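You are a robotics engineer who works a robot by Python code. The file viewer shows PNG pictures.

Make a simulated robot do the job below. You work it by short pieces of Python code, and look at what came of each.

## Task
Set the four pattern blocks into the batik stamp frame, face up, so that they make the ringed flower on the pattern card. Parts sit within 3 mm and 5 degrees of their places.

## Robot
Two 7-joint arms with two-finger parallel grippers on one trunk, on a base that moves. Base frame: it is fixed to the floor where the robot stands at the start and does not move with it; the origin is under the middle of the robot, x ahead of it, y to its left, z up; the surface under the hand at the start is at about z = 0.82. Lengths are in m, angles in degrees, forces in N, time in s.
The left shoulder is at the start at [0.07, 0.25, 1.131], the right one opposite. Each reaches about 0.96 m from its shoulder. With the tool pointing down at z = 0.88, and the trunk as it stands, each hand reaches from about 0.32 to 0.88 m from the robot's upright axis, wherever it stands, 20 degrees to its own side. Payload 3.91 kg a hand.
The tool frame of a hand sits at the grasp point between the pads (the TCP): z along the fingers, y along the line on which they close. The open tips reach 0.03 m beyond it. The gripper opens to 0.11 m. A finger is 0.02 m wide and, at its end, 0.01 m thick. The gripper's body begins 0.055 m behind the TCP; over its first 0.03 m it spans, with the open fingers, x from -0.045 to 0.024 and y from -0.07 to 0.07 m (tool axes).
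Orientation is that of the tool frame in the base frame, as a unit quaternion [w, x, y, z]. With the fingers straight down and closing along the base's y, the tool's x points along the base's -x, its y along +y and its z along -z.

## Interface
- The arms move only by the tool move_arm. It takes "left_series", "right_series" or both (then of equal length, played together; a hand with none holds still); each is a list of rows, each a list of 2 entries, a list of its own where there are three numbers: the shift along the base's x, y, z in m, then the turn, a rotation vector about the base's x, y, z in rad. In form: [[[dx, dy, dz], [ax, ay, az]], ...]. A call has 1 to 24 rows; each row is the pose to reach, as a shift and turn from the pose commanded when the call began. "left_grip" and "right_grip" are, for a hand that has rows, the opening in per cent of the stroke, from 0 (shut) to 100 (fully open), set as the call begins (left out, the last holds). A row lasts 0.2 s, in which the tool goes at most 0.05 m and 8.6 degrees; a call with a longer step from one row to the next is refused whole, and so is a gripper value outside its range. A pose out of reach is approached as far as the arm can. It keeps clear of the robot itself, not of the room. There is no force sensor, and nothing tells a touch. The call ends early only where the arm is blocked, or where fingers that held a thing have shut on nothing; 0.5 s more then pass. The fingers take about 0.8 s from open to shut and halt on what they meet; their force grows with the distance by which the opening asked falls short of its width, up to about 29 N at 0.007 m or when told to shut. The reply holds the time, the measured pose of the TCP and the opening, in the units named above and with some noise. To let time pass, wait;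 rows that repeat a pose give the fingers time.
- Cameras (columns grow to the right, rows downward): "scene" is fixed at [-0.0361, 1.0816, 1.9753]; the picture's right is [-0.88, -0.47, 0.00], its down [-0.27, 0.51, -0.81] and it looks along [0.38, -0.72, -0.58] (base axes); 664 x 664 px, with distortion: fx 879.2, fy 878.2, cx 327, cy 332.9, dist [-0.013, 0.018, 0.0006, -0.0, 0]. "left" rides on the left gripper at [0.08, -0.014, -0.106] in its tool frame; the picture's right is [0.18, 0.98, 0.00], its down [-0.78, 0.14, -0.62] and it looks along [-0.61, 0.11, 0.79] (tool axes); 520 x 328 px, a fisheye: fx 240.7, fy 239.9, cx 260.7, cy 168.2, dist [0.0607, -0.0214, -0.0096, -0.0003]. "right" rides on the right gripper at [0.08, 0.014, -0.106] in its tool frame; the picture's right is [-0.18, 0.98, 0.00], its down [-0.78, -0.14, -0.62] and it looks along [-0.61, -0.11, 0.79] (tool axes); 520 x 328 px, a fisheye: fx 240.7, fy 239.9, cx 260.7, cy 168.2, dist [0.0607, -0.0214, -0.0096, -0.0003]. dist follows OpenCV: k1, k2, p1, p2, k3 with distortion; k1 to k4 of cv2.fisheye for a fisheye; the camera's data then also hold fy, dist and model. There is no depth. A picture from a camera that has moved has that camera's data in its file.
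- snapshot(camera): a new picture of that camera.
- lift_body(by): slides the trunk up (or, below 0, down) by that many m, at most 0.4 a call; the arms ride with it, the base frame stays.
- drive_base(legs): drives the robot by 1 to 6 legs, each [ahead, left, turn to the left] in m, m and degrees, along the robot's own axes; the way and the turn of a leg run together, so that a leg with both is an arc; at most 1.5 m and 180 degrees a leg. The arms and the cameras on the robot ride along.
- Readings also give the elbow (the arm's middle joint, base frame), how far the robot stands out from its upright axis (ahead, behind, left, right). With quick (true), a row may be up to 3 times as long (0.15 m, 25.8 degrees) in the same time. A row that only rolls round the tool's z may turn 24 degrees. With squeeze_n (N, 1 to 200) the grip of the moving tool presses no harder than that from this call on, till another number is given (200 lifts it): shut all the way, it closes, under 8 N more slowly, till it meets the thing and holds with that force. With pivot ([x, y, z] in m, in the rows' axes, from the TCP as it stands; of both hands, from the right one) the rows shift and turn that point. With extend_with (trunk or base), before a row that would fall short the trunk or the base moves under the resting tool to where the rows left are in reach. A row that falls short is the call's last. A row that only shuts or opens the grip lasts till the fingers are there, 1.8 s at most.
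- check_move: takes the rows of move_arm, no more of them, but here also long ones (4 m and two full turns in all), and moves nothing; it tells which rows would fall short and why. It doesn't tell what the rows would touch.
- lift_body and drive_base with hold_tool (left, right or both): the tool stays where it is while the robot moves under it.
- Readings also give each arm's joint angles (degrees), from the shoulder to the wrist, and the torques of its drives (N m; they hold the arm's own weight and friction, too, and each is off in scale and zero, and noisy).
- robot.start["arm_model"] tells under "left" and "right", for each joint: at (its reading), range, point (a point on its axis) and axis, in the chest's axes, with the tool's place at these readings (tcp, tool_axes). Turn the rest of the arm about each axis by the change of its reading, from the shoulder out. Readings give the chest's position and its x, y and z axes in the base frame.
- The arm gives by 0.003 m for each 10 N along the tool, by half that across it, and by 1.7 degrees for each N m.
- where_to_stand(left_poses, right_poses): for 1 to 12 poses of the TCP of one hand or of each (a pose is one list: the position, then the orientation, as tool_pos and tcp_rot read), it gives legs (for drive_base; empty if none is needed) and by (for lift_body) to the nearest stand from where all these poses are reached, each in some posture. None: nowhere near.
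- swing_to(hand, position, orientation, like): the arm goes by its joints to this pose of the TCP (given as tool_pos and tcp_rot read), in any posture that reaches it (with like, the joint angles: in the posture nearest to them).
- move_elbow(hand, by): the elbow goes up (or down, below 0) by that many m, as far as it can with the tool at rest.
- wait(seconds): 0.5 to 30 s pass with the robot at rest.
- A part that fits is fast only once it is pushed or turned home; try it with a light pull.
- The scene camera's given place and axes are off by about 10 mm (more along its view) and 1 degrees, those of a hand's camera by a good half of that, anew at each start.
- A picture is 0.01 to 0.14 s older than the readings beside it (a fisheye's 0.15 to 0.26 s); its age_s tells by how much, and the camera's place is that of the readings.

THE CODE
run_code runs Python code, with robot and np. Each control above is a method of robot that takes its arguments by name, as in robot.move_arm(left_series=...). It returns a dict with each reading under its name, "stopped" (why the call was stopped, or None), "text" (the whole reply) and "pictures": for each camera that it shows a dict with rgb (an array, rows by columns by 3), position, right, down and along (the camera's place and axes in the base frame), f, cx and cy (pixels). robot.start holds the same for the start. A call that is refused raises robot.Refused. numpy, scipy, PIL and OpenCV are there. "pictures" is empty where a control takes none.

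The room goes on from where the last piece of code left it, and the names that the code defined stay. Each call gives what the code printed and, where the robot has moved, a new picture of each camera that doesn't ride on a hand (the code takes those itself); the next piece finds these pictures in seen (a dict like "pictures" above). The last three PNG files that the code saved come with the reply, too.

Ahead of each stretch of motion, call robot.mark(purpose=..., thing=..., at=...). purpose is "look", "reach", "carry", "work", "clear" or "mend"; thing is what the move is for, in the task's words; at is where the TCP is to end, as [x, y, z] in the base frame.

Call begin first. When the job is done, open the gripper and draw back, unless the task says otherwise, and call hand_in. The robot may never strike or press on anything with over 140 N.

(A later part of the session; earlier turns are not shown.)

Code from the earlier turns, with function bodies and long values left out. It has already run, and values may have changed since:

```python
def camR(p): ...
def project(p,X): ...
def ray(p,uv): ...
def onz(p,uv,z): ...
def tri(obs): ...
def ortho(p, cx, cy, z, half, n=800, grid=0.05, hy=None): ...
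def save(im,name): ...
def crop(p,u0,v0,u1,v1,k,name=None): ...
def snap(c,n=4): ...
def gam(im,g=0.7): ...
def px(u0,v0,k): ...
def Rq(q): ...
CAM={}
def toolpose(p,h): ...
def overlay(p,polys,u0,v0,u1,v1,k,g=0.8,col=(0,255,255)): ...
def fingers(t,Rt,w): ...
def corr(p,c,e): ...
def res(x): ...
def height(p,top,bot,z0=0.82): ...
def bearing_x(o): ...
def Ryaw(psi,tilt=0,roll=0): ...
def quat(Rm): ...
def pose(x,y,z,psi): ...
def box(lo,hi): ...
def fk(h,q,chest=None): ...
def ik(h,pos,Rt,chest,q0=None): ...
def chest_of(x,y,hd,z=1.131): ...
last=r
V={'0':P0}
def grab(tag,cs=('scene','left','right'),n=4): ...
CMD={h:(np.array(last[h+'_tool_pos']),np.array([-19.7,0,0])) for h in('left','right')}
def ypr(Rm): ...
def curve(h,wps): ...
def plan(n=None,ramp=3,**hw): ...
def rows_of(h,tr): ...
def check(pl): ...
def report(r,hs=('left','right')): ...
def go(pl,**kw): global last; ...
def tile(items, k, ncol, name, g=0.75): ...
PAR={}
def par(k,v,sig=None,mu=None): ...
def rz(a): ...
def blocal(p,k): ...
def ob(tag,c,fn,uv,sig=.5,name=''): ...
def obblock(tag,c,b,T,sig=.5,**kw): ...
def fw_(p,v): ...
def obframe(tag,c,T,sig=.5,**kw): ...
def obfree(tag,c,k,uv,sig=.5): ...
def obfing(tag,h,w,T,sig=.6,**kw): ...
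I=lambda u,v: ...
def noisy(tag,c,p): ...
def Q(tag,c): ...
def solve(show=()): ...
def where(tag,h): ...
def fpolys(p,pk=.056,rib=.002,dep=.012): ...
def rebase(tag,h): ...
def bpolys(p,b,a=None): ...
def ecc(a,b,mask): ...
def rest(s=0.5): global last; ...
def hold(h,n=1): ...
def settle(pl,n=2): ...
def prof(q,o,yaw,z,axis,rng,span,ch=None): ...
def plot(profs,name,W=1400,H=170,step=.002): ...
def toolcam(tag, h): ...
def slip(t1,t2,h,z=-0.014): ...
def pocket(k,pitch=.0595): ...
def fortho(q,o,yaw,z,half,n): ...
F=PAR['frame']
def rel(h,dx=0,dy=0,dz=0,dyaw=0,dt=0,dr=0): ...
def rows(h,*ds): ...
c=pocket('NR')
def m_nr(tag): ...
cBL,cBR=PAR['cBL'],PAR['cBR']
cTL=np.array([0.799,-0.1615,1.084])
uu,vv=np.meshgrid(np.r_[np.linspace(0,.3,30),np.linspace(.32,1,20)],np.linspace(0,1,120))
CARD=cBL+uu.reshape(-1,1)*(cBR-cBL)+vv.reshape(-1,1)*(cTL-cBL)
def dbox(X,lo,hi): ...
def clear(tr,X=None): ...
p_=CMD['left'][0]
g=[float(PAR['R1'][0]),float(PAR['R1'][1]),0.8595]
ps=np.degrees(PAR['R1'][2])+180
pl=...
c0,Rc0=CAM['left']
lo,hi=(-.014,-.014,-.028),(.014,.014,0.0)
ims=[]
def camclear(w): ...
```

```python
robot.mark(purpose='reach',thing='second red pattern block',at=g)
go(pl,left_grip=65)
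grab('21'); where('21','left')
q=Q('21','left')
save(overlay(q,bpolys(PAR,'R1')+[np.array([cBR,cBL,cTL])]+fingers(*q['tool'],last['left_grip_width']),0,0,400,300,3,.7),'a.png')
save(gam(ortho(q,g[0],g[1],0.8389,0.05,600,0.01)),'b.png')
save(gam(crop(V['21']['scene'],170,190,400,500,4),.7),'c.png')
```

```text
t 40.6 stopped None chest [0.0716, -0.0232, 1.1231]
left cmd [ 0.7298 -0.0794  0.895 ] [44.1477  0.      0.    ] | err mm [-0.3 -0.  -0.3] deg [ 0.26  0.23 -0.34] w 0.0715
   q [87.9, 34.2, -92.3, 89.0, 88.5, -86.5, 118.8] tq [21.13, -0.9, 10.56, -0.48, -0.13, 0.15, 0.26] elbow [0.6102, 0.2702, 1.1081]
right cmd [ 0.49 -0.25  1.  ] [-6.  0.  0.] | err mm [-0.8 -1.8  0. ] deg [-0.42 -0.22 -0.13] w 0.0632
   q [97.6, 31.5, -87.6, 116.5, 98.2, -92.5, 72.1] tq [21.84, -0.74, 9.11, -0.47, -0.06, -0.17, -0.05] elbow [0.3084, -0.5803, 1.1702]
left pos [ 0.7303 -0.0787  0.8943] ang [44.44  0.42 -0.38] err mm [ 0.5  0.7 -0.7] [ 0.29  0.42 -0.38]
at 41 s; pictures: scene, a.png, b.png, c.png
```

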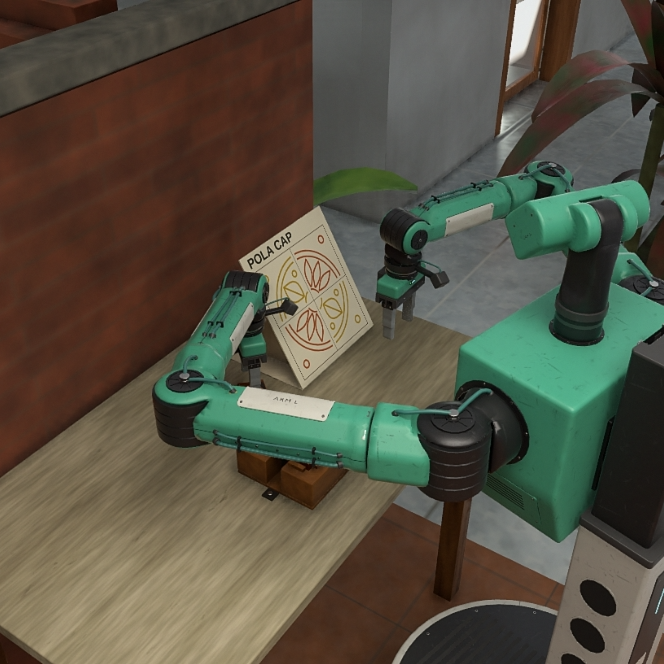

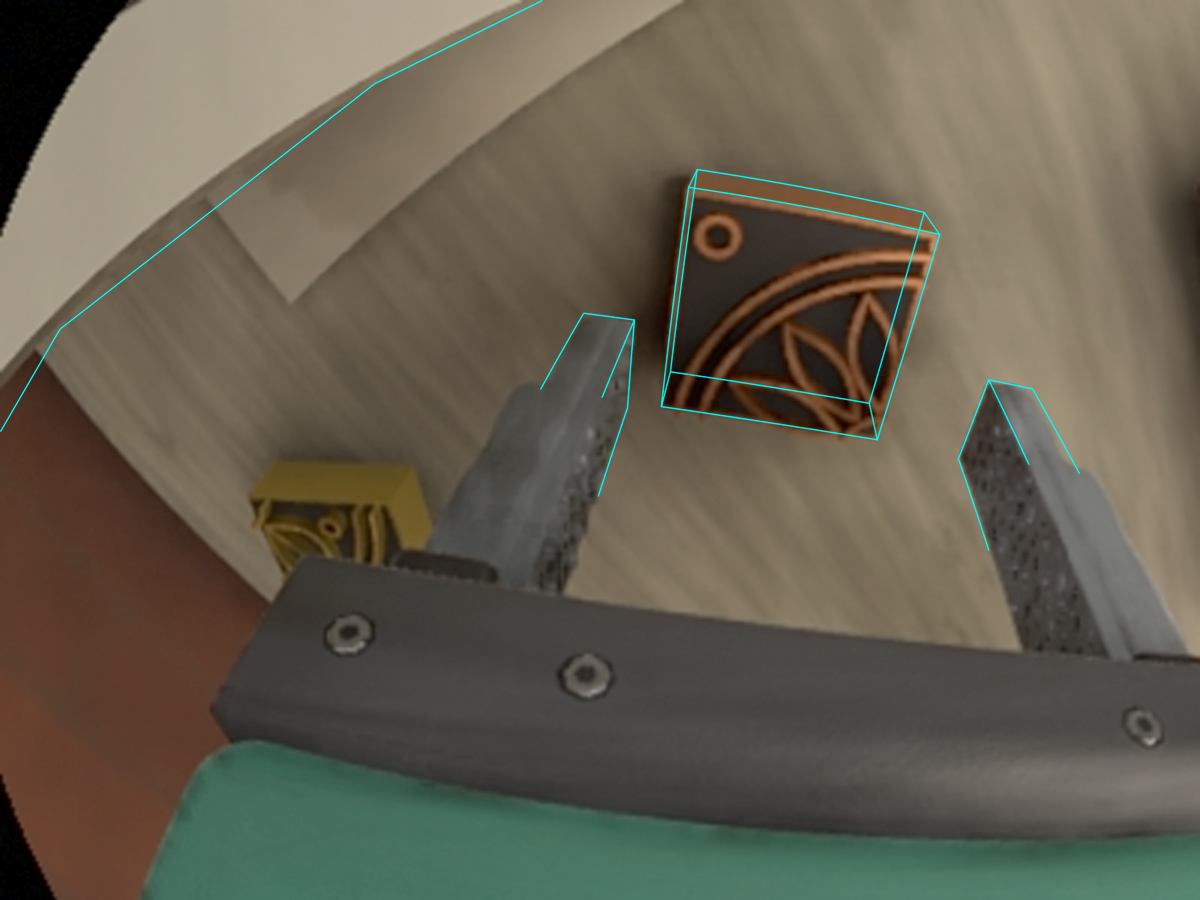

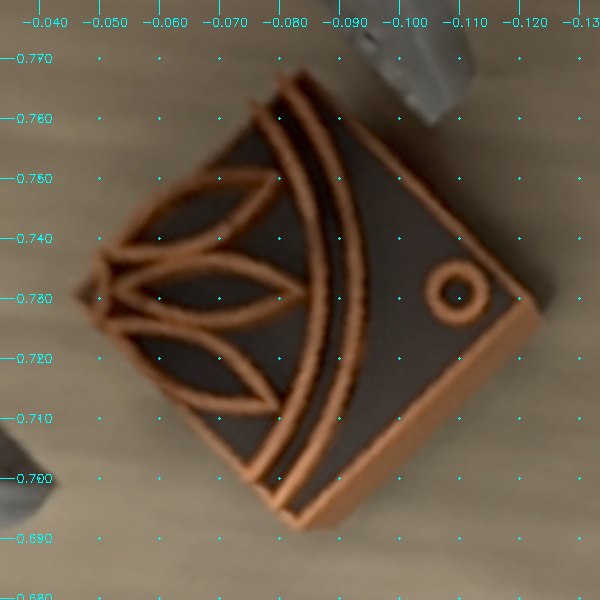

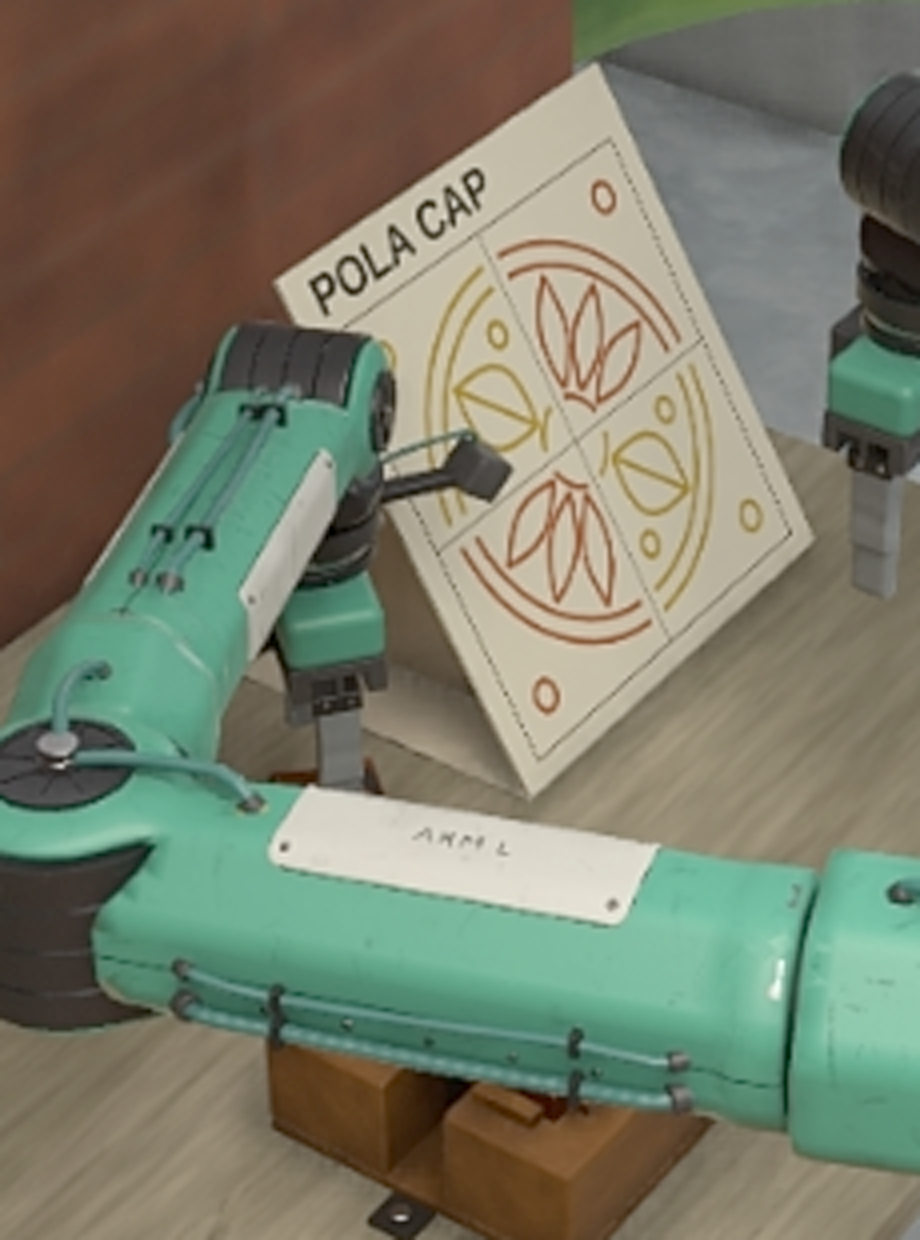

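```python
rebase('21','left')
g=[0.7298,-0.0835,0.8595]
go(settle(plan(n=5,ramp=2,left=[(*g[:2],0.877,44.3),(*g,44.3)]),1))
if abs(last['left_tool_pos'][2]-g[2])<0.0016:
    go(hold('left',5),left_grip=0,squeeze_n=200)
grab('22',['left','scene']); where('22','left')
def inhand(tags,z=-.0208):
    plot([x for tg in tags for x in [(tg+' y',prof(toolcam(tg,'left'),(0,0),0,z,1,(-.04,.04),(-.0245,-.0225))),(tg+' x',prof(toolcam(tg,'left'),(0,0),0,z,0,(-.04,.04),(-.02,-.012)))]],'a.png',H=140)
    save(gam(np.hstack([ortho(toolcam(tg,'left'),0,0,z,0.045,500,0) for tg in tags])),'b.png')
inhand(['15','22'])
```

```text
t 42.0 stopped None chest [0.0714, -0.0232, 1.1231]
left cmd [ 0.7298 -0.0835  0.8595] [44.3  0.   0. ] | err mm [-0.5 -2.6  0.4] deg [-0.25 -0.21  0.09] w 0.0715
   q [85.1, 33.3, -93.3, 88.2, 85.5, -83.9, 119.0] tq [20.27, -1.64, 10.52, -0.85, -0.08, 0.04, 0.25] elbow [0.607, 0.2655, 1.0939]
right cmd [ 0.49 -0.25  1.  ] [-6.  0.  0.] | err mm [-0.9 -1.8  0.1] deg [-0.42 -0.22 -0.13] w 0.0632
   q [97.6, 31.5, -87.5, 116.5, 98.2, -92.5, 72.1] tq [22.68, -0.2, 9.85, -0.63, -0.08, -0.17, 0.07] elbow [0.3084, -0.5803, 1.1702]
t 43.3 stopped None chest [0.0714, -0.0232, 1.1231]
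left cmd [ 0.7298 -0.0835  0.8595] [44.3  0.   0. ] | err mm [ 0.7 -0.4  0.2] deg [-0.25 -0.26 -0.02] w 0.0545
   q [85.0, 33.3, -93.2, 88.1, 85.6, -84.0, 118.8] tq [20.82, -1.23, 10.53, -0.86, -0.08, 0.08, 0.26] elbow [0.6092, 0.2671, 1.0934]
right cmd [ 0.49 -0.25  1.  ] [-6.  0.  0.] | err mm [-0.8 -1.8  0. ] deg [-0.42 -0.22 -0.13] w 0.0632
   q [97.6, 31.5, -87.6, 116.5, 98.2, -92.5, 72.1] tq [23.27, -1.56, 9.76, -0.81, 0.01, -0.21, -0.03] elbow [0.3084, -0.5803, 1.1702]
left pos [ 0.7288 -0.0841  0.86  ] ang [44.02 -0.21 -0.05] err mm [-1.  -0.6  0.5] [-0.28 -0.21 -0.05]
at 43 s; pictures: scene, a.png, b.png
```

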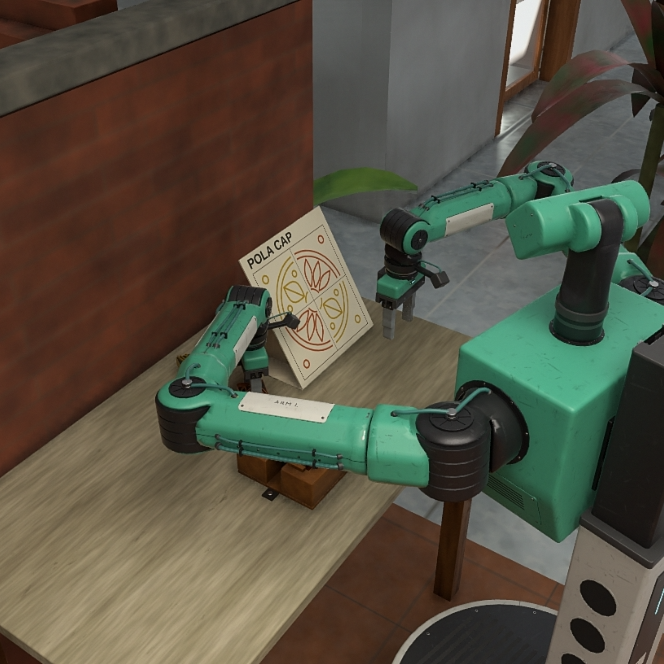

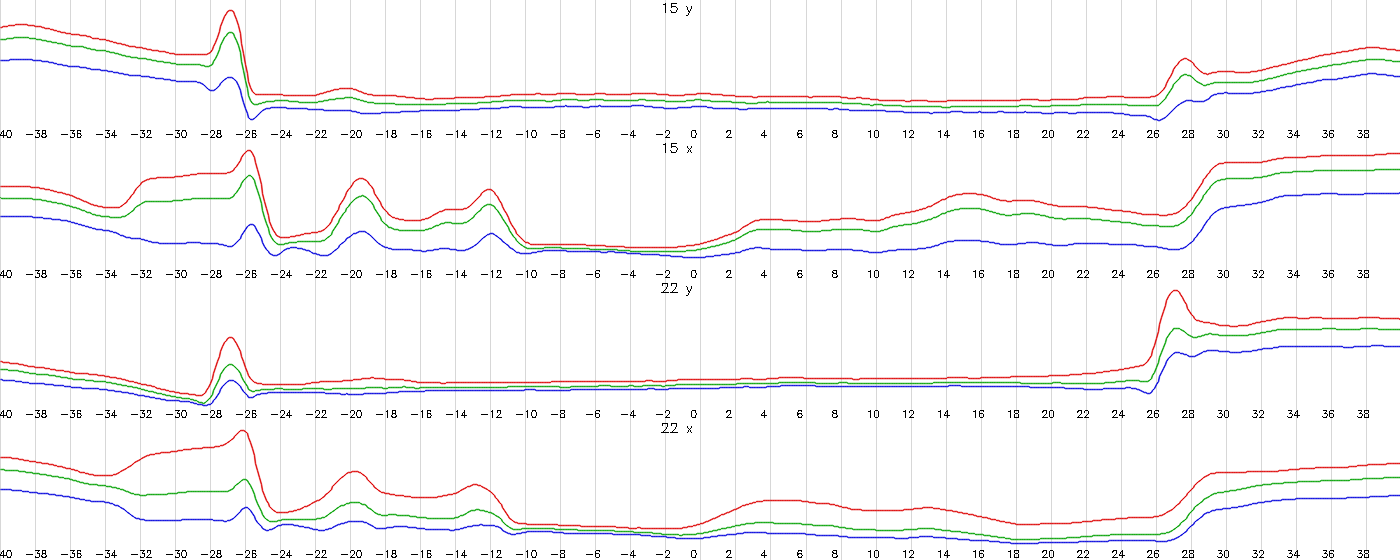

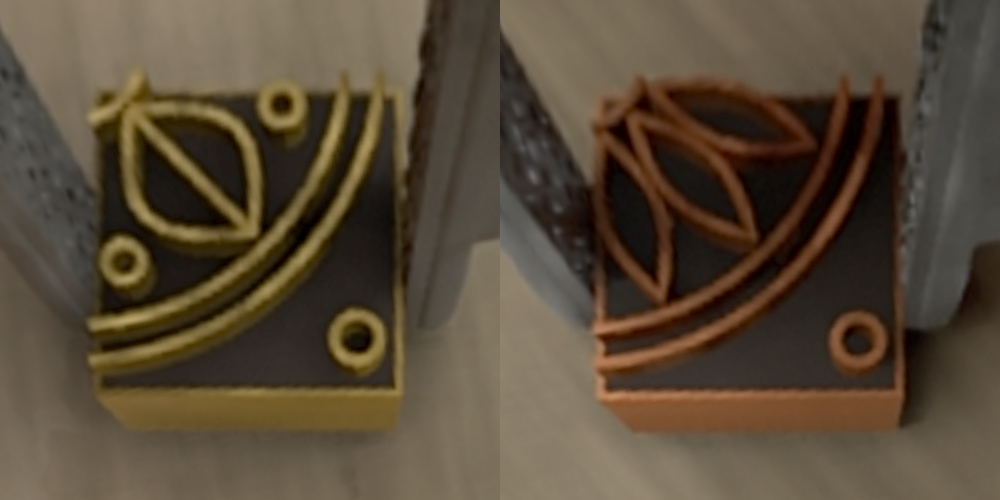

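```python
def slipval(t1,t2,h,z=-.0167):
    a_,b_=[ortho(toolcam(t,h),0,0,z,0.04,400,0) for t in(t1,t2)]
    m=np.zeros((400,400),np.uint8); m[85:315,85:315]=1
    cc,W=ecc(a_,b_,m); d=(W@[200,200,1]-200)*.2; print('slip',cc,W[:,:2].ravel(),d); return np.abs(d).max()
rebase('22','left'); p_=CMD['left'][0]; c=pocket('NL'); print(c)
robot.mark(purpose='carry',thing='second red pattern block',at=[float(c[0]),float(c[1]),0.933])
go(settle(plan(n=3,ramp=2,left=[(p_[0],p_[1]+.003,p_[2]+.012,44)]),1))
grab('23',['left'])
if slipval('22','23','left')<0.1:
    pl=settle(plan(n=20,left=[(0.722,-0.052,0.935,34),(0.655,0.01,0.995,-30),(c[0],c[1],0.99,-96.2),(c[0],c[1]+.0015,0.954,-96.2)]))
    t_=check(pl); cl=clear(pl['left']); print(len(pl['left']),t_); print(np.c_[pl['left'][:,:4],cl])
    if t_.startswith('every') and cl[:,[0,1,2,4,5]].min()>=15:
        go(pl)
        grab('24'); where('24','left'); slipval('23','24','left')
        q=Q('24','left')
        save(np.vstack([overlay(q,f,170,0,470,200,4,.65) for f in (fpolys(PAR,pk=.0568,rib=.0027,dep=.0095),[])]),'a.png')
```

```text
[0.5243 0.0718 0.8985]
t 44.2 stopped None chest [0.0716, -0.0232, 1.1231]
left cmd [ 0.7294 -0.081   0.8719] [44.  0.  0.] | err mm [ 0.2 -0.9 -0.1] deg [ 0.05 -0.11  0.04] w 0.0545
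   q [85.8, 33.8, -92.6, 88.6, 86.2, -85.0, 118.7] tq [21.11, -1.63, 10.92, -1.16, 0.0, 0.04, 0.21] elbow [0.6093, 0.2695, 1.0989]
right cmd [ 0.49 -0.25  1.  ] [-6.  0.  0.] | err mm [-0.8 -1.8  0. ] deg [-0.42 -0.22 -0.13] w 0.0632
   q [97.6, 31.5, -87.5, 116.5, 98.2, -92.5, 72.1] tq [22.32, -1.19, 9.94, -1.42, -0.09, -0.12, -0.09] elbow [0.3084, -0.5803, 1.1702]
slip 0.9946113284383898 [1.0009 0.0007 0.0008 1.0001] [ 0.002  -0.0073]
22 every row is in reach
[[  0.7281  -0.0767   0.8812  42.3711  18.      19.      59.      20.      38.      32.    ]
 [  0.7242  -0.0667   0.9009  37.7583  21.      24.      67.      41.      54.      32.    ]
 [  0.7173  -0.0543   0.9224  30.3868  31.      34.      77.      69.      74.      42.    ]
 [  0.7092  -0.0431   0.9391  22.1963  49.      53.      90.      96.      93.      52.    ]
 [  0.7009  -0.0334   0.9516  14.0058  63.      67.     103.     121.     109.      65.    ]
 [  0.6925  -0.0248   0.9612   5.8153  70.      77.     110.     144.     124.      78.    ]
 [  0.6838  -0.0168   0.9689  -2.3753  78.      91.     115.     166.     138.      85.    ]
 [  0.6742  -0.0089   0.9755 -10.5658  91.     108.     123.     188.     151.      92.    ]
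 [  0.6636  -0.001    0.981  -18.7563 108.     127.     133.     210.     165.     103.    ]
 [  0.652    0.0068   0.9854 -26.9468 129.     148.     146.     232.     179.     118.    ]
 [  0.6395   0.0146   0.9887 -35.1373 151.     170.     161.     253.     194.     135.    ]
 [  0.626    0.0223   0.9911 -43.3278 174.     194.     178.     274.     208.     155.    ]
 [  0.6116   0.0301   0.9924 -51.5183 194.     213.     196.     293.     223.     176.    ]
 [  0.5963   0.0377   0.9927 -59.7088 207.     227.     209.     307.     238.     194.    ]
 [  0.5802   0.0454   0.9919 -67.8994 213.     234.     219.     319.     253.     206.    ]
 [  0.564    0.0531   0.9898 -76.0899 218.     238.     231.     330.     268.     212.    ]
 [  0.5479   0.0609   0.9851 -84.2804 224.     243.     244.     339.     282.     218.    ]
 [  0.5338   0.0679   0.9766 -91.3788 229.     248.     255.     345.     292.     223.    ]
 [  0.5254   0.0724   0.9627 -95.6478 231.     248.     259.     346.     295.     224.    ]
 [  0.5243   0.0733   0.954  -96.2    229.     246.     257.     344.     293.     223.    ]
 [  0.5243   0.0733   0.954  -96.2    229.     246.     257.     344.     293.     223.    ]
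 [  0.5243   0.0733   0.954  -96.2    229.     246.     257.     344.     293.     223.    ]]
t 48.7 stopped None chest [0.0722, -0.0231, 1.1242]
left cmd [0.5243 0.0733 0.954 ] [-96.2   0.    0. ] | err mm [-0.   0.4  1.2] deg [ 0.04 -0.17  0.15] w 0.0545
   q [89.9, 61.9, -85.4, 136.2, 93.2, -92.9, -2.2] tq [13.32, -1.04, 8.88, -2.01, -0.08, -0.01, 0.26] elbow [0.5271, 0.446, 1.1245]
right cmd [ 0.49 -0.25  1.  ] [-6.  0.  0.] | err mm [-0.6 -1.4  0. ] deg [-0.42 -0.11 -0.12] w 0.0632
   q [97.5, 31.5, -87.6, 116.3, 98.2, -92.5, 71.9] tq [22.74, -0.58, 9.44, -0.67, -0.02, -0.14, -0.01] elbow [0.3084, -0.5803, 1.1702]
left pos [0.5247 0.0728 0.956 ] ang [-96.27  -0.08   0.15] err mm [ 0.3 -0.5  2. ] [-0.07 -0.08  0.15]
slip 0.8702639363566024 [ 0.9998  0.0049 -0.0021  0.9997] [ 0.1674 -0.0067]
at 49 s; pictures: scene, a.png
```

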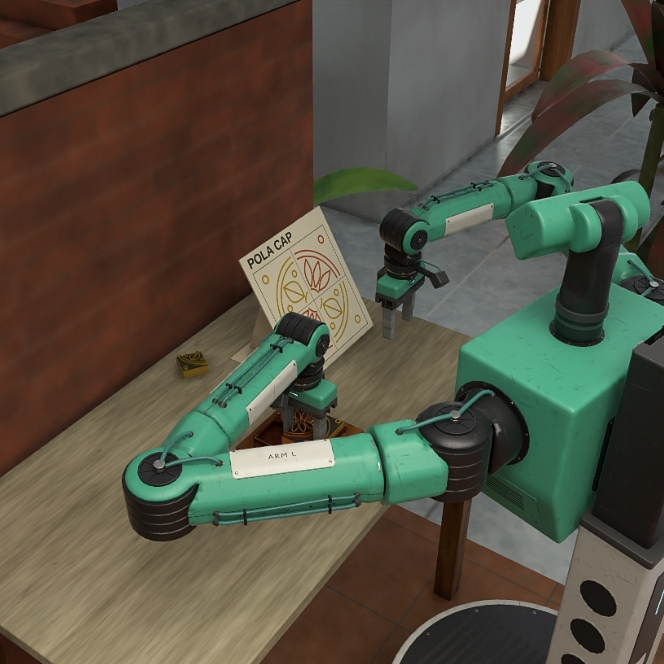

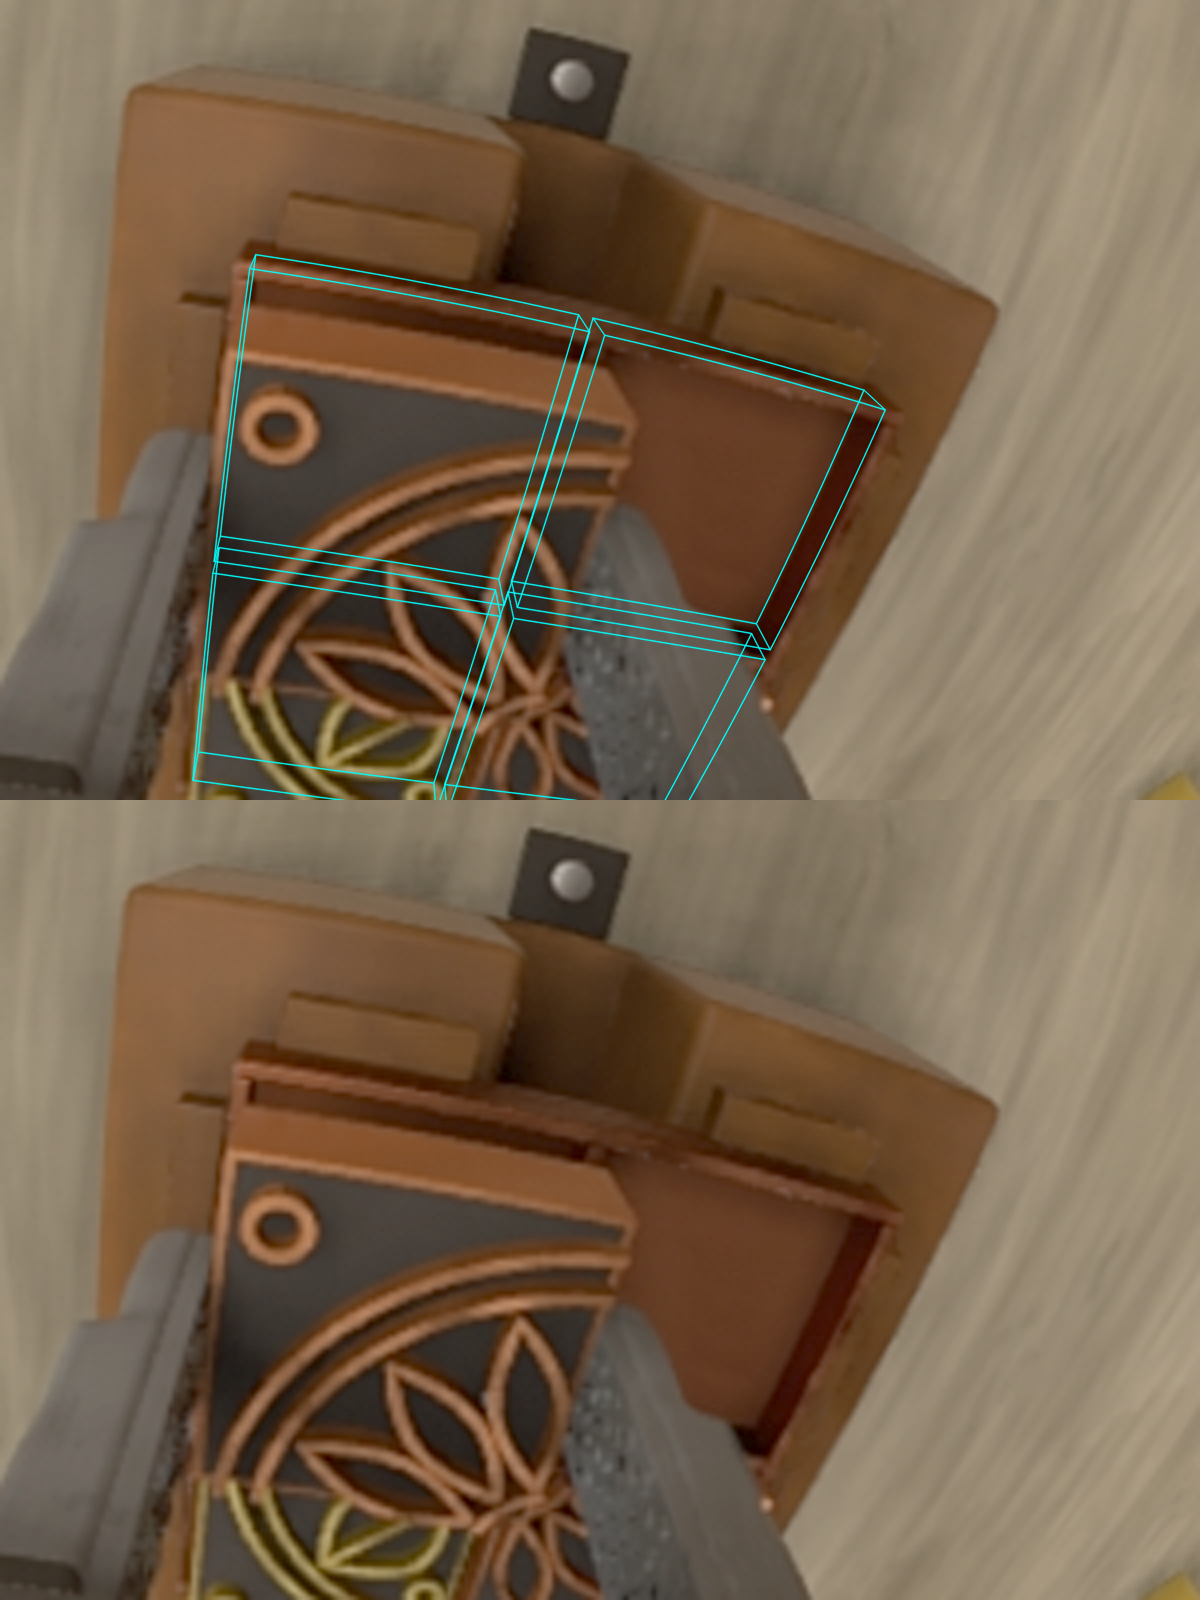

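```python
YW=F[2]-np.pi/2
def m_nl(tag,dz=0):
    q=Q(tag,'left'); zb=q['tool'][0][2]-.040; print(zb); zr=F[3]+dz
    plot([('rim x near',prof(q,c,YW,zr,0,(-.04,.04),(-.024,-.005))),('rim x FL col',prof(q,c,YW,zr,0,(-.04,.04),(.072,.084))),
    ('blk bottom x',prof(q,c,YW,zb,0,(-.04,.04),(-.022,.022))),('blk top x r',prof(q,c,YW,zb+.0185,0,(-.04,.04),(-.014,-.008))),
    ('rim y',prof(q,c,YW,zr,1,(-.04,.04),(-.0262,-.024))),('rim y FL',prof(q,pocket('FL'),YW,zr,1,(-.04,.04),(-.025,-.015))),('rim y FL far',prof(q,pocket('FL'),YW,zr,1,(-.04,.04),(.0,.012))),
    ('blk top y',prof(q,c,YW,zb+.0185,1,(-.04,.04),(-.0245,-.0225)))],'a.png',H=140)
m_nl('24',.001)
save(gam(fortho(Q('24','left'),(pocket('NL')+pocket('FL'))/2,YW,F[3]+.001,.07,1120)[400:],.55),'b.png')
```

```text
0.9159878692061125
at 49 s; pictures: a.png, b.png
```

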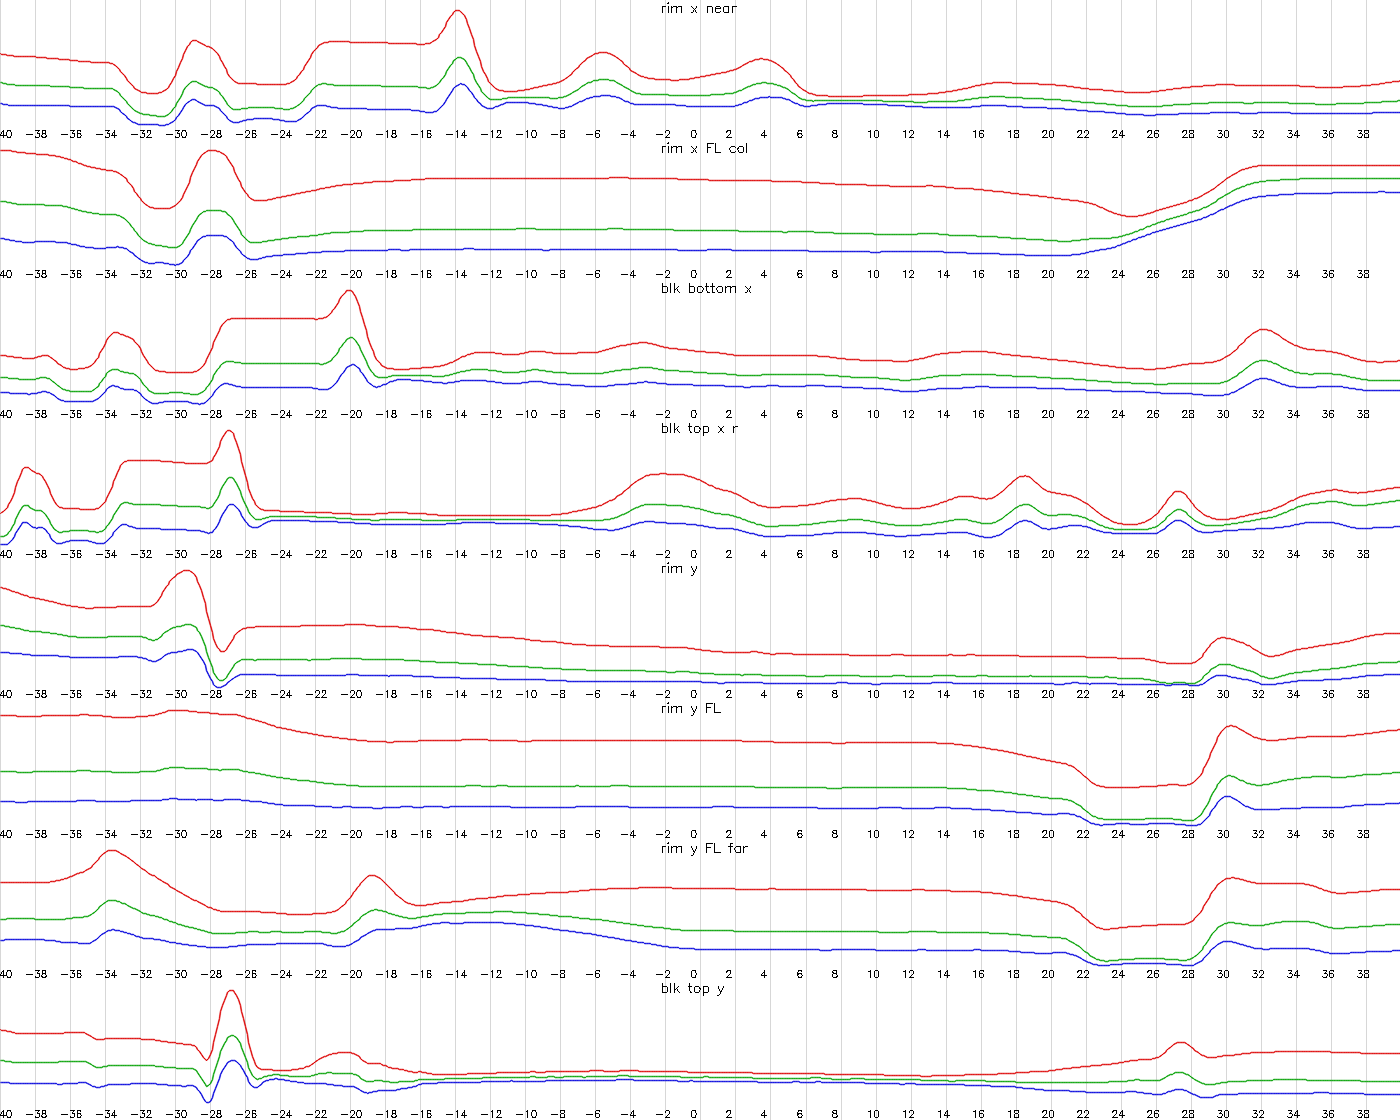

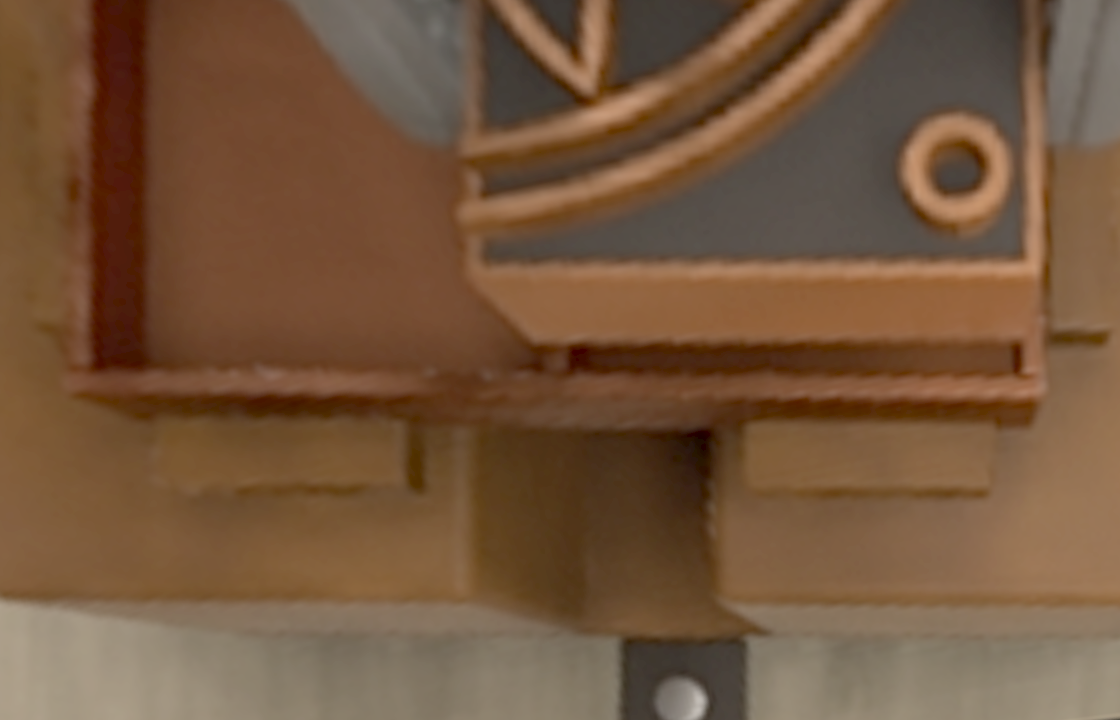

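```python
go(settle(plan(n=4,ramp=2,left=[rel('left',0,-1.2,-13.3,-.15)])))
grab('25',['right','left']); where('25','left'); m_nl('25',.0)
save(gam(fortho(Q('25','left'),(pocket('NL')+pocket('FL'))/2,YW,F[3],.07,1120)[400:],.55),'b.png')
```

```text
t 50.0 stopped None chest [0.0705, -0.023, 1.1244]
left cmd [0.5242 0.0721 0.9407] [-96.35   0.     0.  ] | err mm [-0.4  0.3 -0.4] deg [ 0.19 -0.17  0.15] w 0.0545
   q [89.2, 61.7, -87.5, 136.2, 91.0, -91.2, -2.1] tq [12.97, -1.3, 8.48, -1.22, -0.1, 0.04, 0.23] elbow [0.5273, 0.4463, 1.1244]
right cmd [ 0.49 -0.25  1.  ] [-6.  0.  0.] | err mm [-0.7 -1.3  0.1] deg [-0.42 -0.22 -0.13] w 0.0632
   q [97.5, 31.5, -87.6, 116.4, 98.1, -92.5, 71.9] tq [22.44, -1.18, 9.63, -0.68, 0.01, -0.12, -0.15] elbow [0.3106, -0.5794, 1.1704]
left pos [0.5238 0.0719 0.9411] ang [-96.08  -0.1    0.22] err mm [-0.4 -0.2  0.4] [ 0.27 -0.1   0.22]
0.9011059019226819
at 50 s; pictures: scene, a.png, b.png
```

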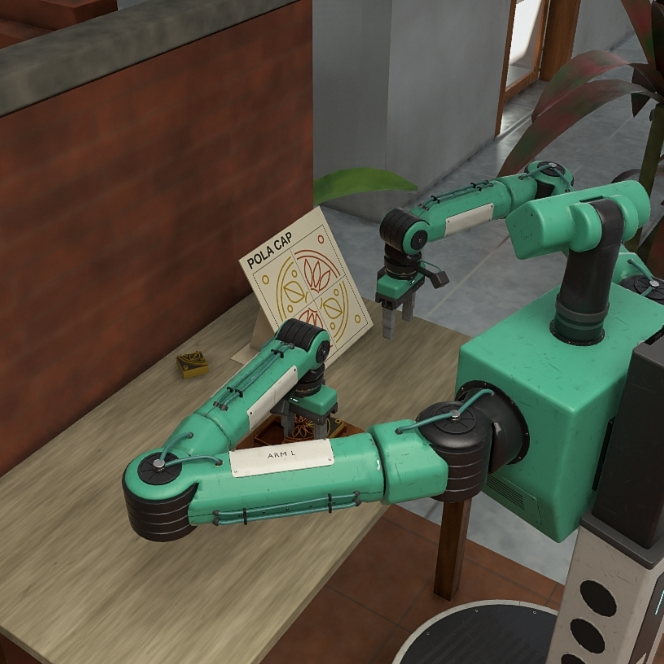

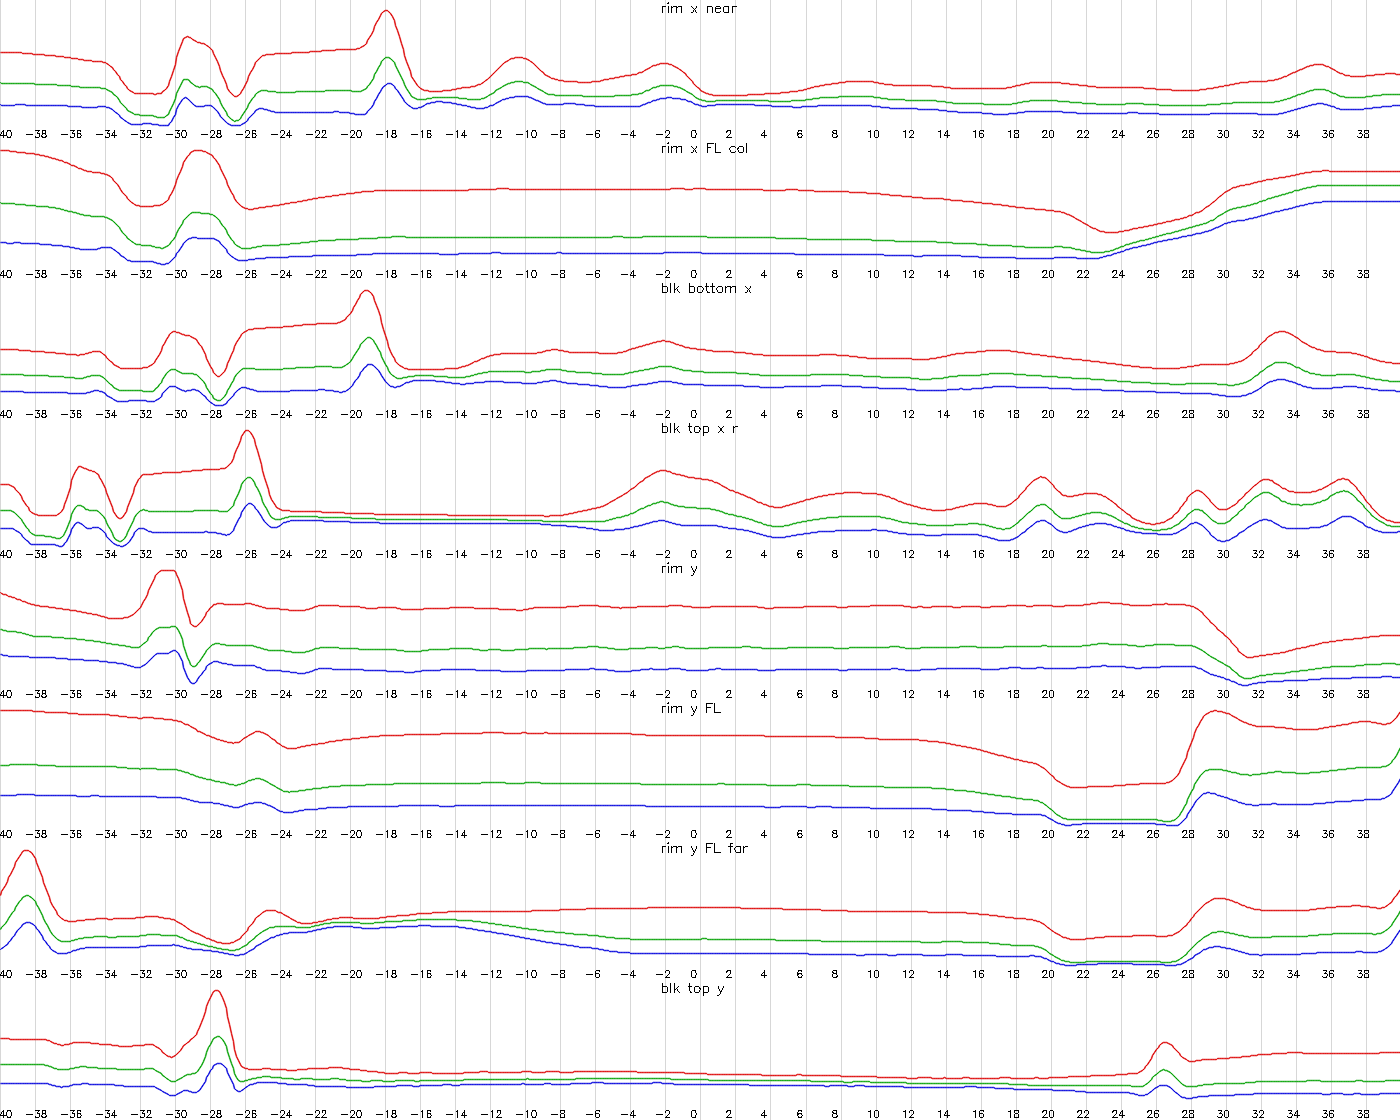

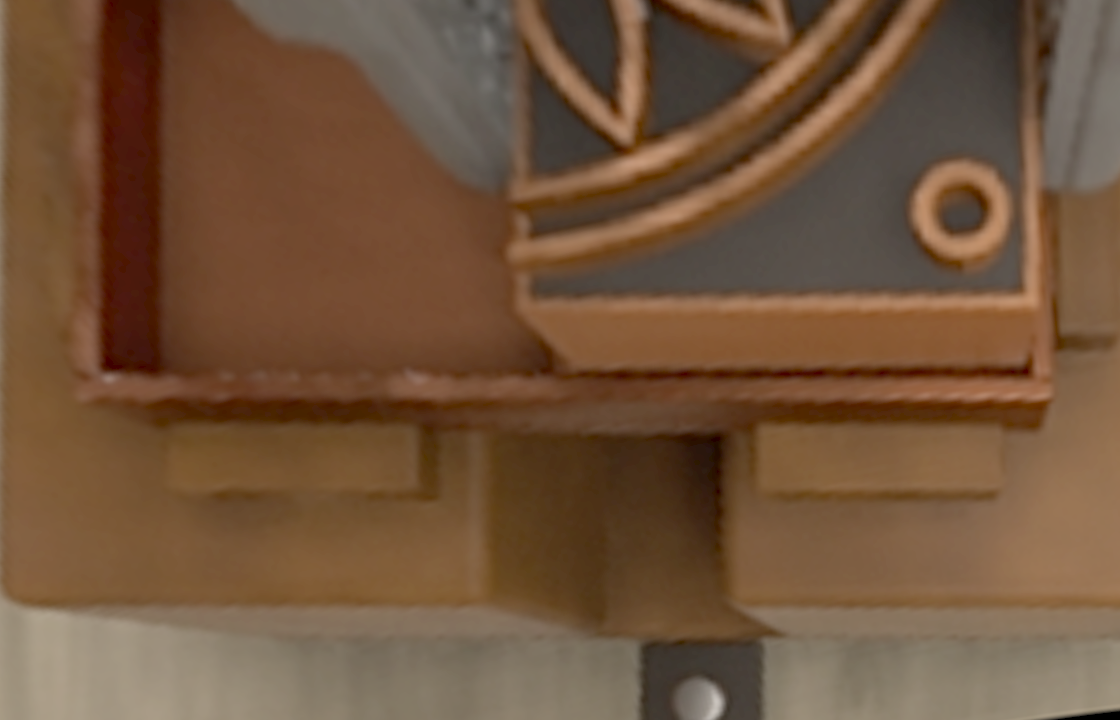

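```python
go(settle(rows('left',(-.4,0,-.7,-.1),(-.4,0,-2,-.1),(-.4,0,-4,-.1),(-.4,0,-6.5,-.1),(-.4,0,-8.2,-.1))))
grab('26',['right','left']); where('26','left'); slipval('25','26','left')
tile([(V['26']['left'],210,55,130),(V['19']['left'],210,55,130)],6,2,'b.png',.7)
```

```text
t 51.5 stopped None chest [0.0704, -0.023, 1.1244]
left cmd [0.5238 0.0722 0.9325] [-96.45   0.     0.  ] | err mm [0.5 0.1 0.2] deg [ 0.29 -0.17  0.15] w 0.0545
   q [88.3, 61.7, -88.1, 136.1, 89.7, -90.6, -2.2] tq [13.3, -1.38, 8.83, -1.39, -0.28, 0.07, 0.28] elbow [0.5247, 0.4419, 1.117]
right cmd [ 0.49 -0.25  1.  ] [-6.  0.  0.] | err mm [-0.7 -1.3  0. ] deg [-0.42 -0.11 -0.12] w 0.0632
   q [97.5, 31.5, -87.6, 116.4, 98.1, -92.5, 71.9] tq [22.78, -0.2, 9.73, -0.56, -0.09, -0.08, 0.02] elbow [0.3134, -0.581, 1.1684]
left pos [0.5244 0.0725 0.9331] ang [-96.14  -0.1    0.27] err mm [0.6 0.4 0.6] [ 0.31 -0.1   0.27]
slip 0.9983637141795104 [ 0.9992 -0.0005 -0.      0.9998] [0.0008 0.0064]
at 52 s; pictures: scene, b.png
```

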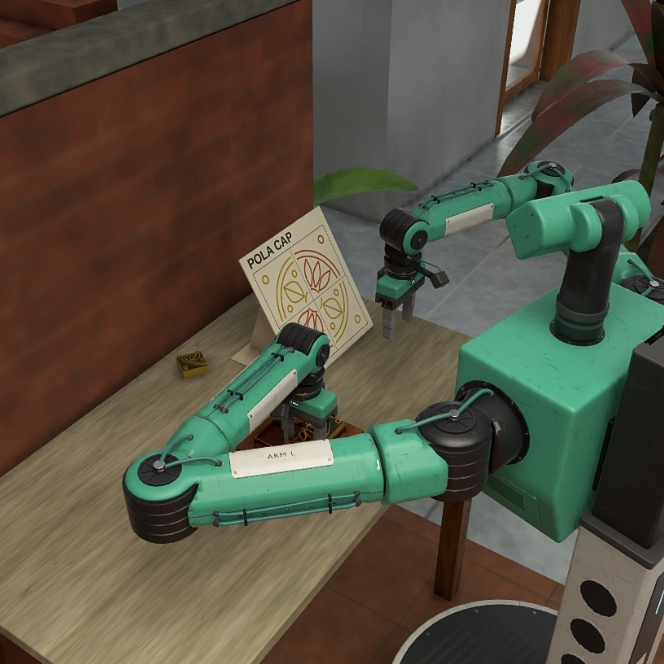

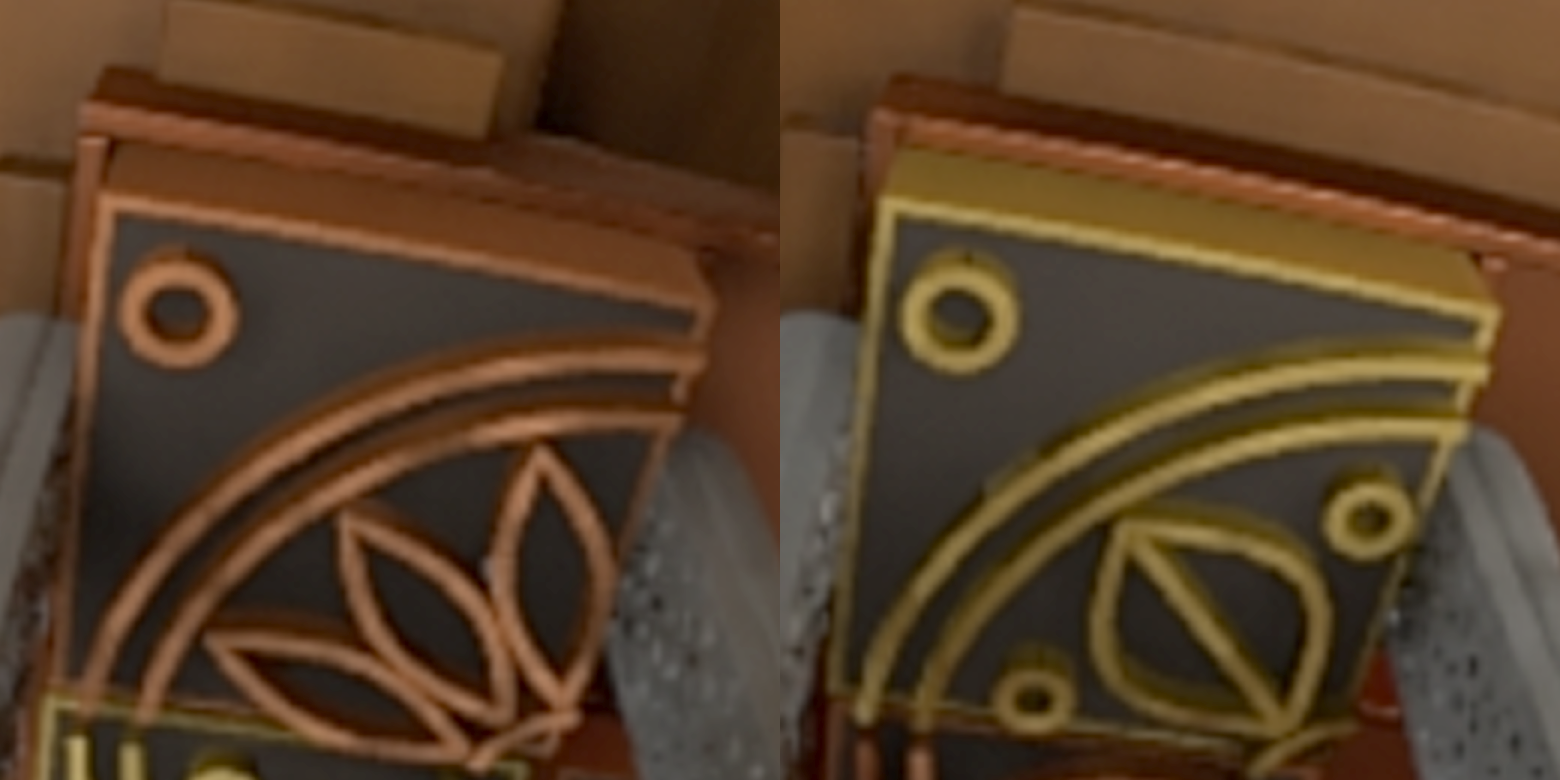

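```python
robot.mark(purpose='clear',thing='second red pattern block',at=[float(c[0]),float(c[1]),0.98])
go(hold('left',3),left_grip=58)
grab('27',['right','left']); where('27','left'); slipval('26','27','left')
tile([(V['27']['left'],200,40,170)],6,1,'b.png',.7)
rebase('27','left'); p_=CMD['left'][0]
g=[float(PAR['Y2'][0]),float(PAR['Y2'][1]),0.860]; ps=np.degrees(PAR['Y2'][2])-90; print(g,ps)
pl=settle(plan(n=15,left=[(p_[0],p_[1],0.99,-96),(0.72,0.03,0.995,-68),(g[0],g[1]+.015,0.96,ps),(g[0],g[1]+.002,0.893,ps)]))
print(check(pl)); print(np.c_[pl['left'][:,:4],clear(pl['left'])]); print(clear(np.array([[*g,ps,0,0]])))
ch=(np.array(last['chest position']),np.array(last['chest axes']).T); q0=np.array(last['left_joint angles'])
def forearm(tr,q0):
    for w in tr:
        q0,e,el=ik('left',w[:3],Ryaw(*w[3:]),ch,q0); wr=w[:3]+[0,0,.19]
        seg=np.linspace(el,wr,60); print(np.round(q0),round(e,1),'forearm axis to card',round(np.linalg.norm(seg[:,None]-CARD[None],axis=2).min(),3))
forearm(list(pl['left'][8:-2:2])+[np.array([*g,ps,0,0])],q0)
```

```text
t 52.5 stopped None chest [0.0705, -0.0231, 1.1244]
left cmd [0.5238 0.0722 0.9325] [-96.45   0.     0.  ] | err mm [ 0.8 -0.2  0.3] deg [ 0.29 -0.26  0.23] w 0.0634
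   q [88.3, 61.7, -88.1, 136.0, 89.8, -90.6, -2.2] tq [12.14, -0.98, 8.18, -0.76, -0.08, 0.11, 0.22] elbow [0.5263, 0.4453, 1.1193]
right cmd [ 0.49 -0.25  1.  ] [-6.  0.  0.] | err mm [-0.7 -1.3  0. ] deg [-0.42 -0.11 -0.12] w 0.0632
   q [97.5, 31.5, -87.6, 116.4, 98.1, -92.5, 71.9] tq [22.28, -0.46, 8.79, -0.49, 0.0, -0.18, -0.13] elbow [0.3121, -0.5807, 1.1703]
left pos [0.5248 0.0723 0.9332] ang [-96.15  -0.12   0.33] err mm [1.  0.1 0.7] [ 0.3  -0.12  0.33]
slip 0.9471799938607777 [ 0.9718 -0.0048  0.0064  0.9686] [0.9894 2.1623]
[0.8923428708188389, -0.10367810082602573, 0.86] -38.43664192956225
every row is in reach
[[  0.5254   0.0721   0.9422 -96.0306 223.     241.     251.     339.     286.     218.    ]
 [  0.5337   0.0703   0.9626 -94.782  225.     243.     252.     340.     288.     219.    ]
 [  0.5619   0.0642   0.9826 -90.6978 214.     233.     238.     330.     274.     210.    ]
 [  0.5994   0.0561   0.991  -85.2949 197.     218.     214.     311.     248.     197.    ]
 [  0.6378   0.0475   0.9928 -79.7674 183.     204.     191.     291.     220.     186.    ]
 [  0.6757   0.0364   0.9923 -74.1719 169.     189.     170.     269.     191.     167.    ]
 [  0.7124   0.0225   0.9904 -68.5365 144.     164.     145.     243.     163.     139.    ]
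 [  0.748    0.0057   0.9869 -62.9047 110.     130.     116.     211.     136.     113.    ]
 [  0.782   -0.0136   0.982  -57.3154  73.      94.      92.     177.     111.      93.    ]
 [  0.8144  -0.035    0.9757 -51.804   47.      65.      75.     142.      89.      73.    ]
 [  0.8452  -0.0571   0.965  -46.5174  38.      46.      76.     112.      72.      73.    ]
 [  0.8723  -0.0784   0.9461 -41.8734  49.      53.      86.      87.      60.      83.    ]
 [  0.8881  -0.0936   0.9203 -39.1633  58.      62.      98.      76.      53.      94.    ]
 [  0.892   -0.1      0.9007 -38.4876  68.      71.     107.      76.      50.     103.    ]
 [  0.8923  -0.1017   0.893  -38.4366  71.      74.     111.      77.      49.     106.    ]
 [  0.8923  -0.1017   0.893  -38.4366  71.      74.     111.      77.      49.     106.    ]
 [  0.8923  -0.1017   0.893  -38.4366  71.      74.     111.      77.      49.     106.    ]]
[[ 87.  89. 125.  86.  53. 121.]]
[100.  39. -98.  83.  98. -89.   6.] 0.0 forearm axis to card 0.173
[  97.   28. -100.   63.   99.  -88.    8.] 0.0 forearm axis to card 0.134
[ 91.  18. -97.  44.  96. -86.   6.] 0.0 forearm axis to card 0.114
[ 88.  15. -95.  40.  93. -85.   6.] 0.0 forearm axis to card 0.106
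[ 85.  14. -93.  38.  90. -84.   5.] 0.0 forearm axis to card 0.109
at 53 s; pictures: scene, b.png
```

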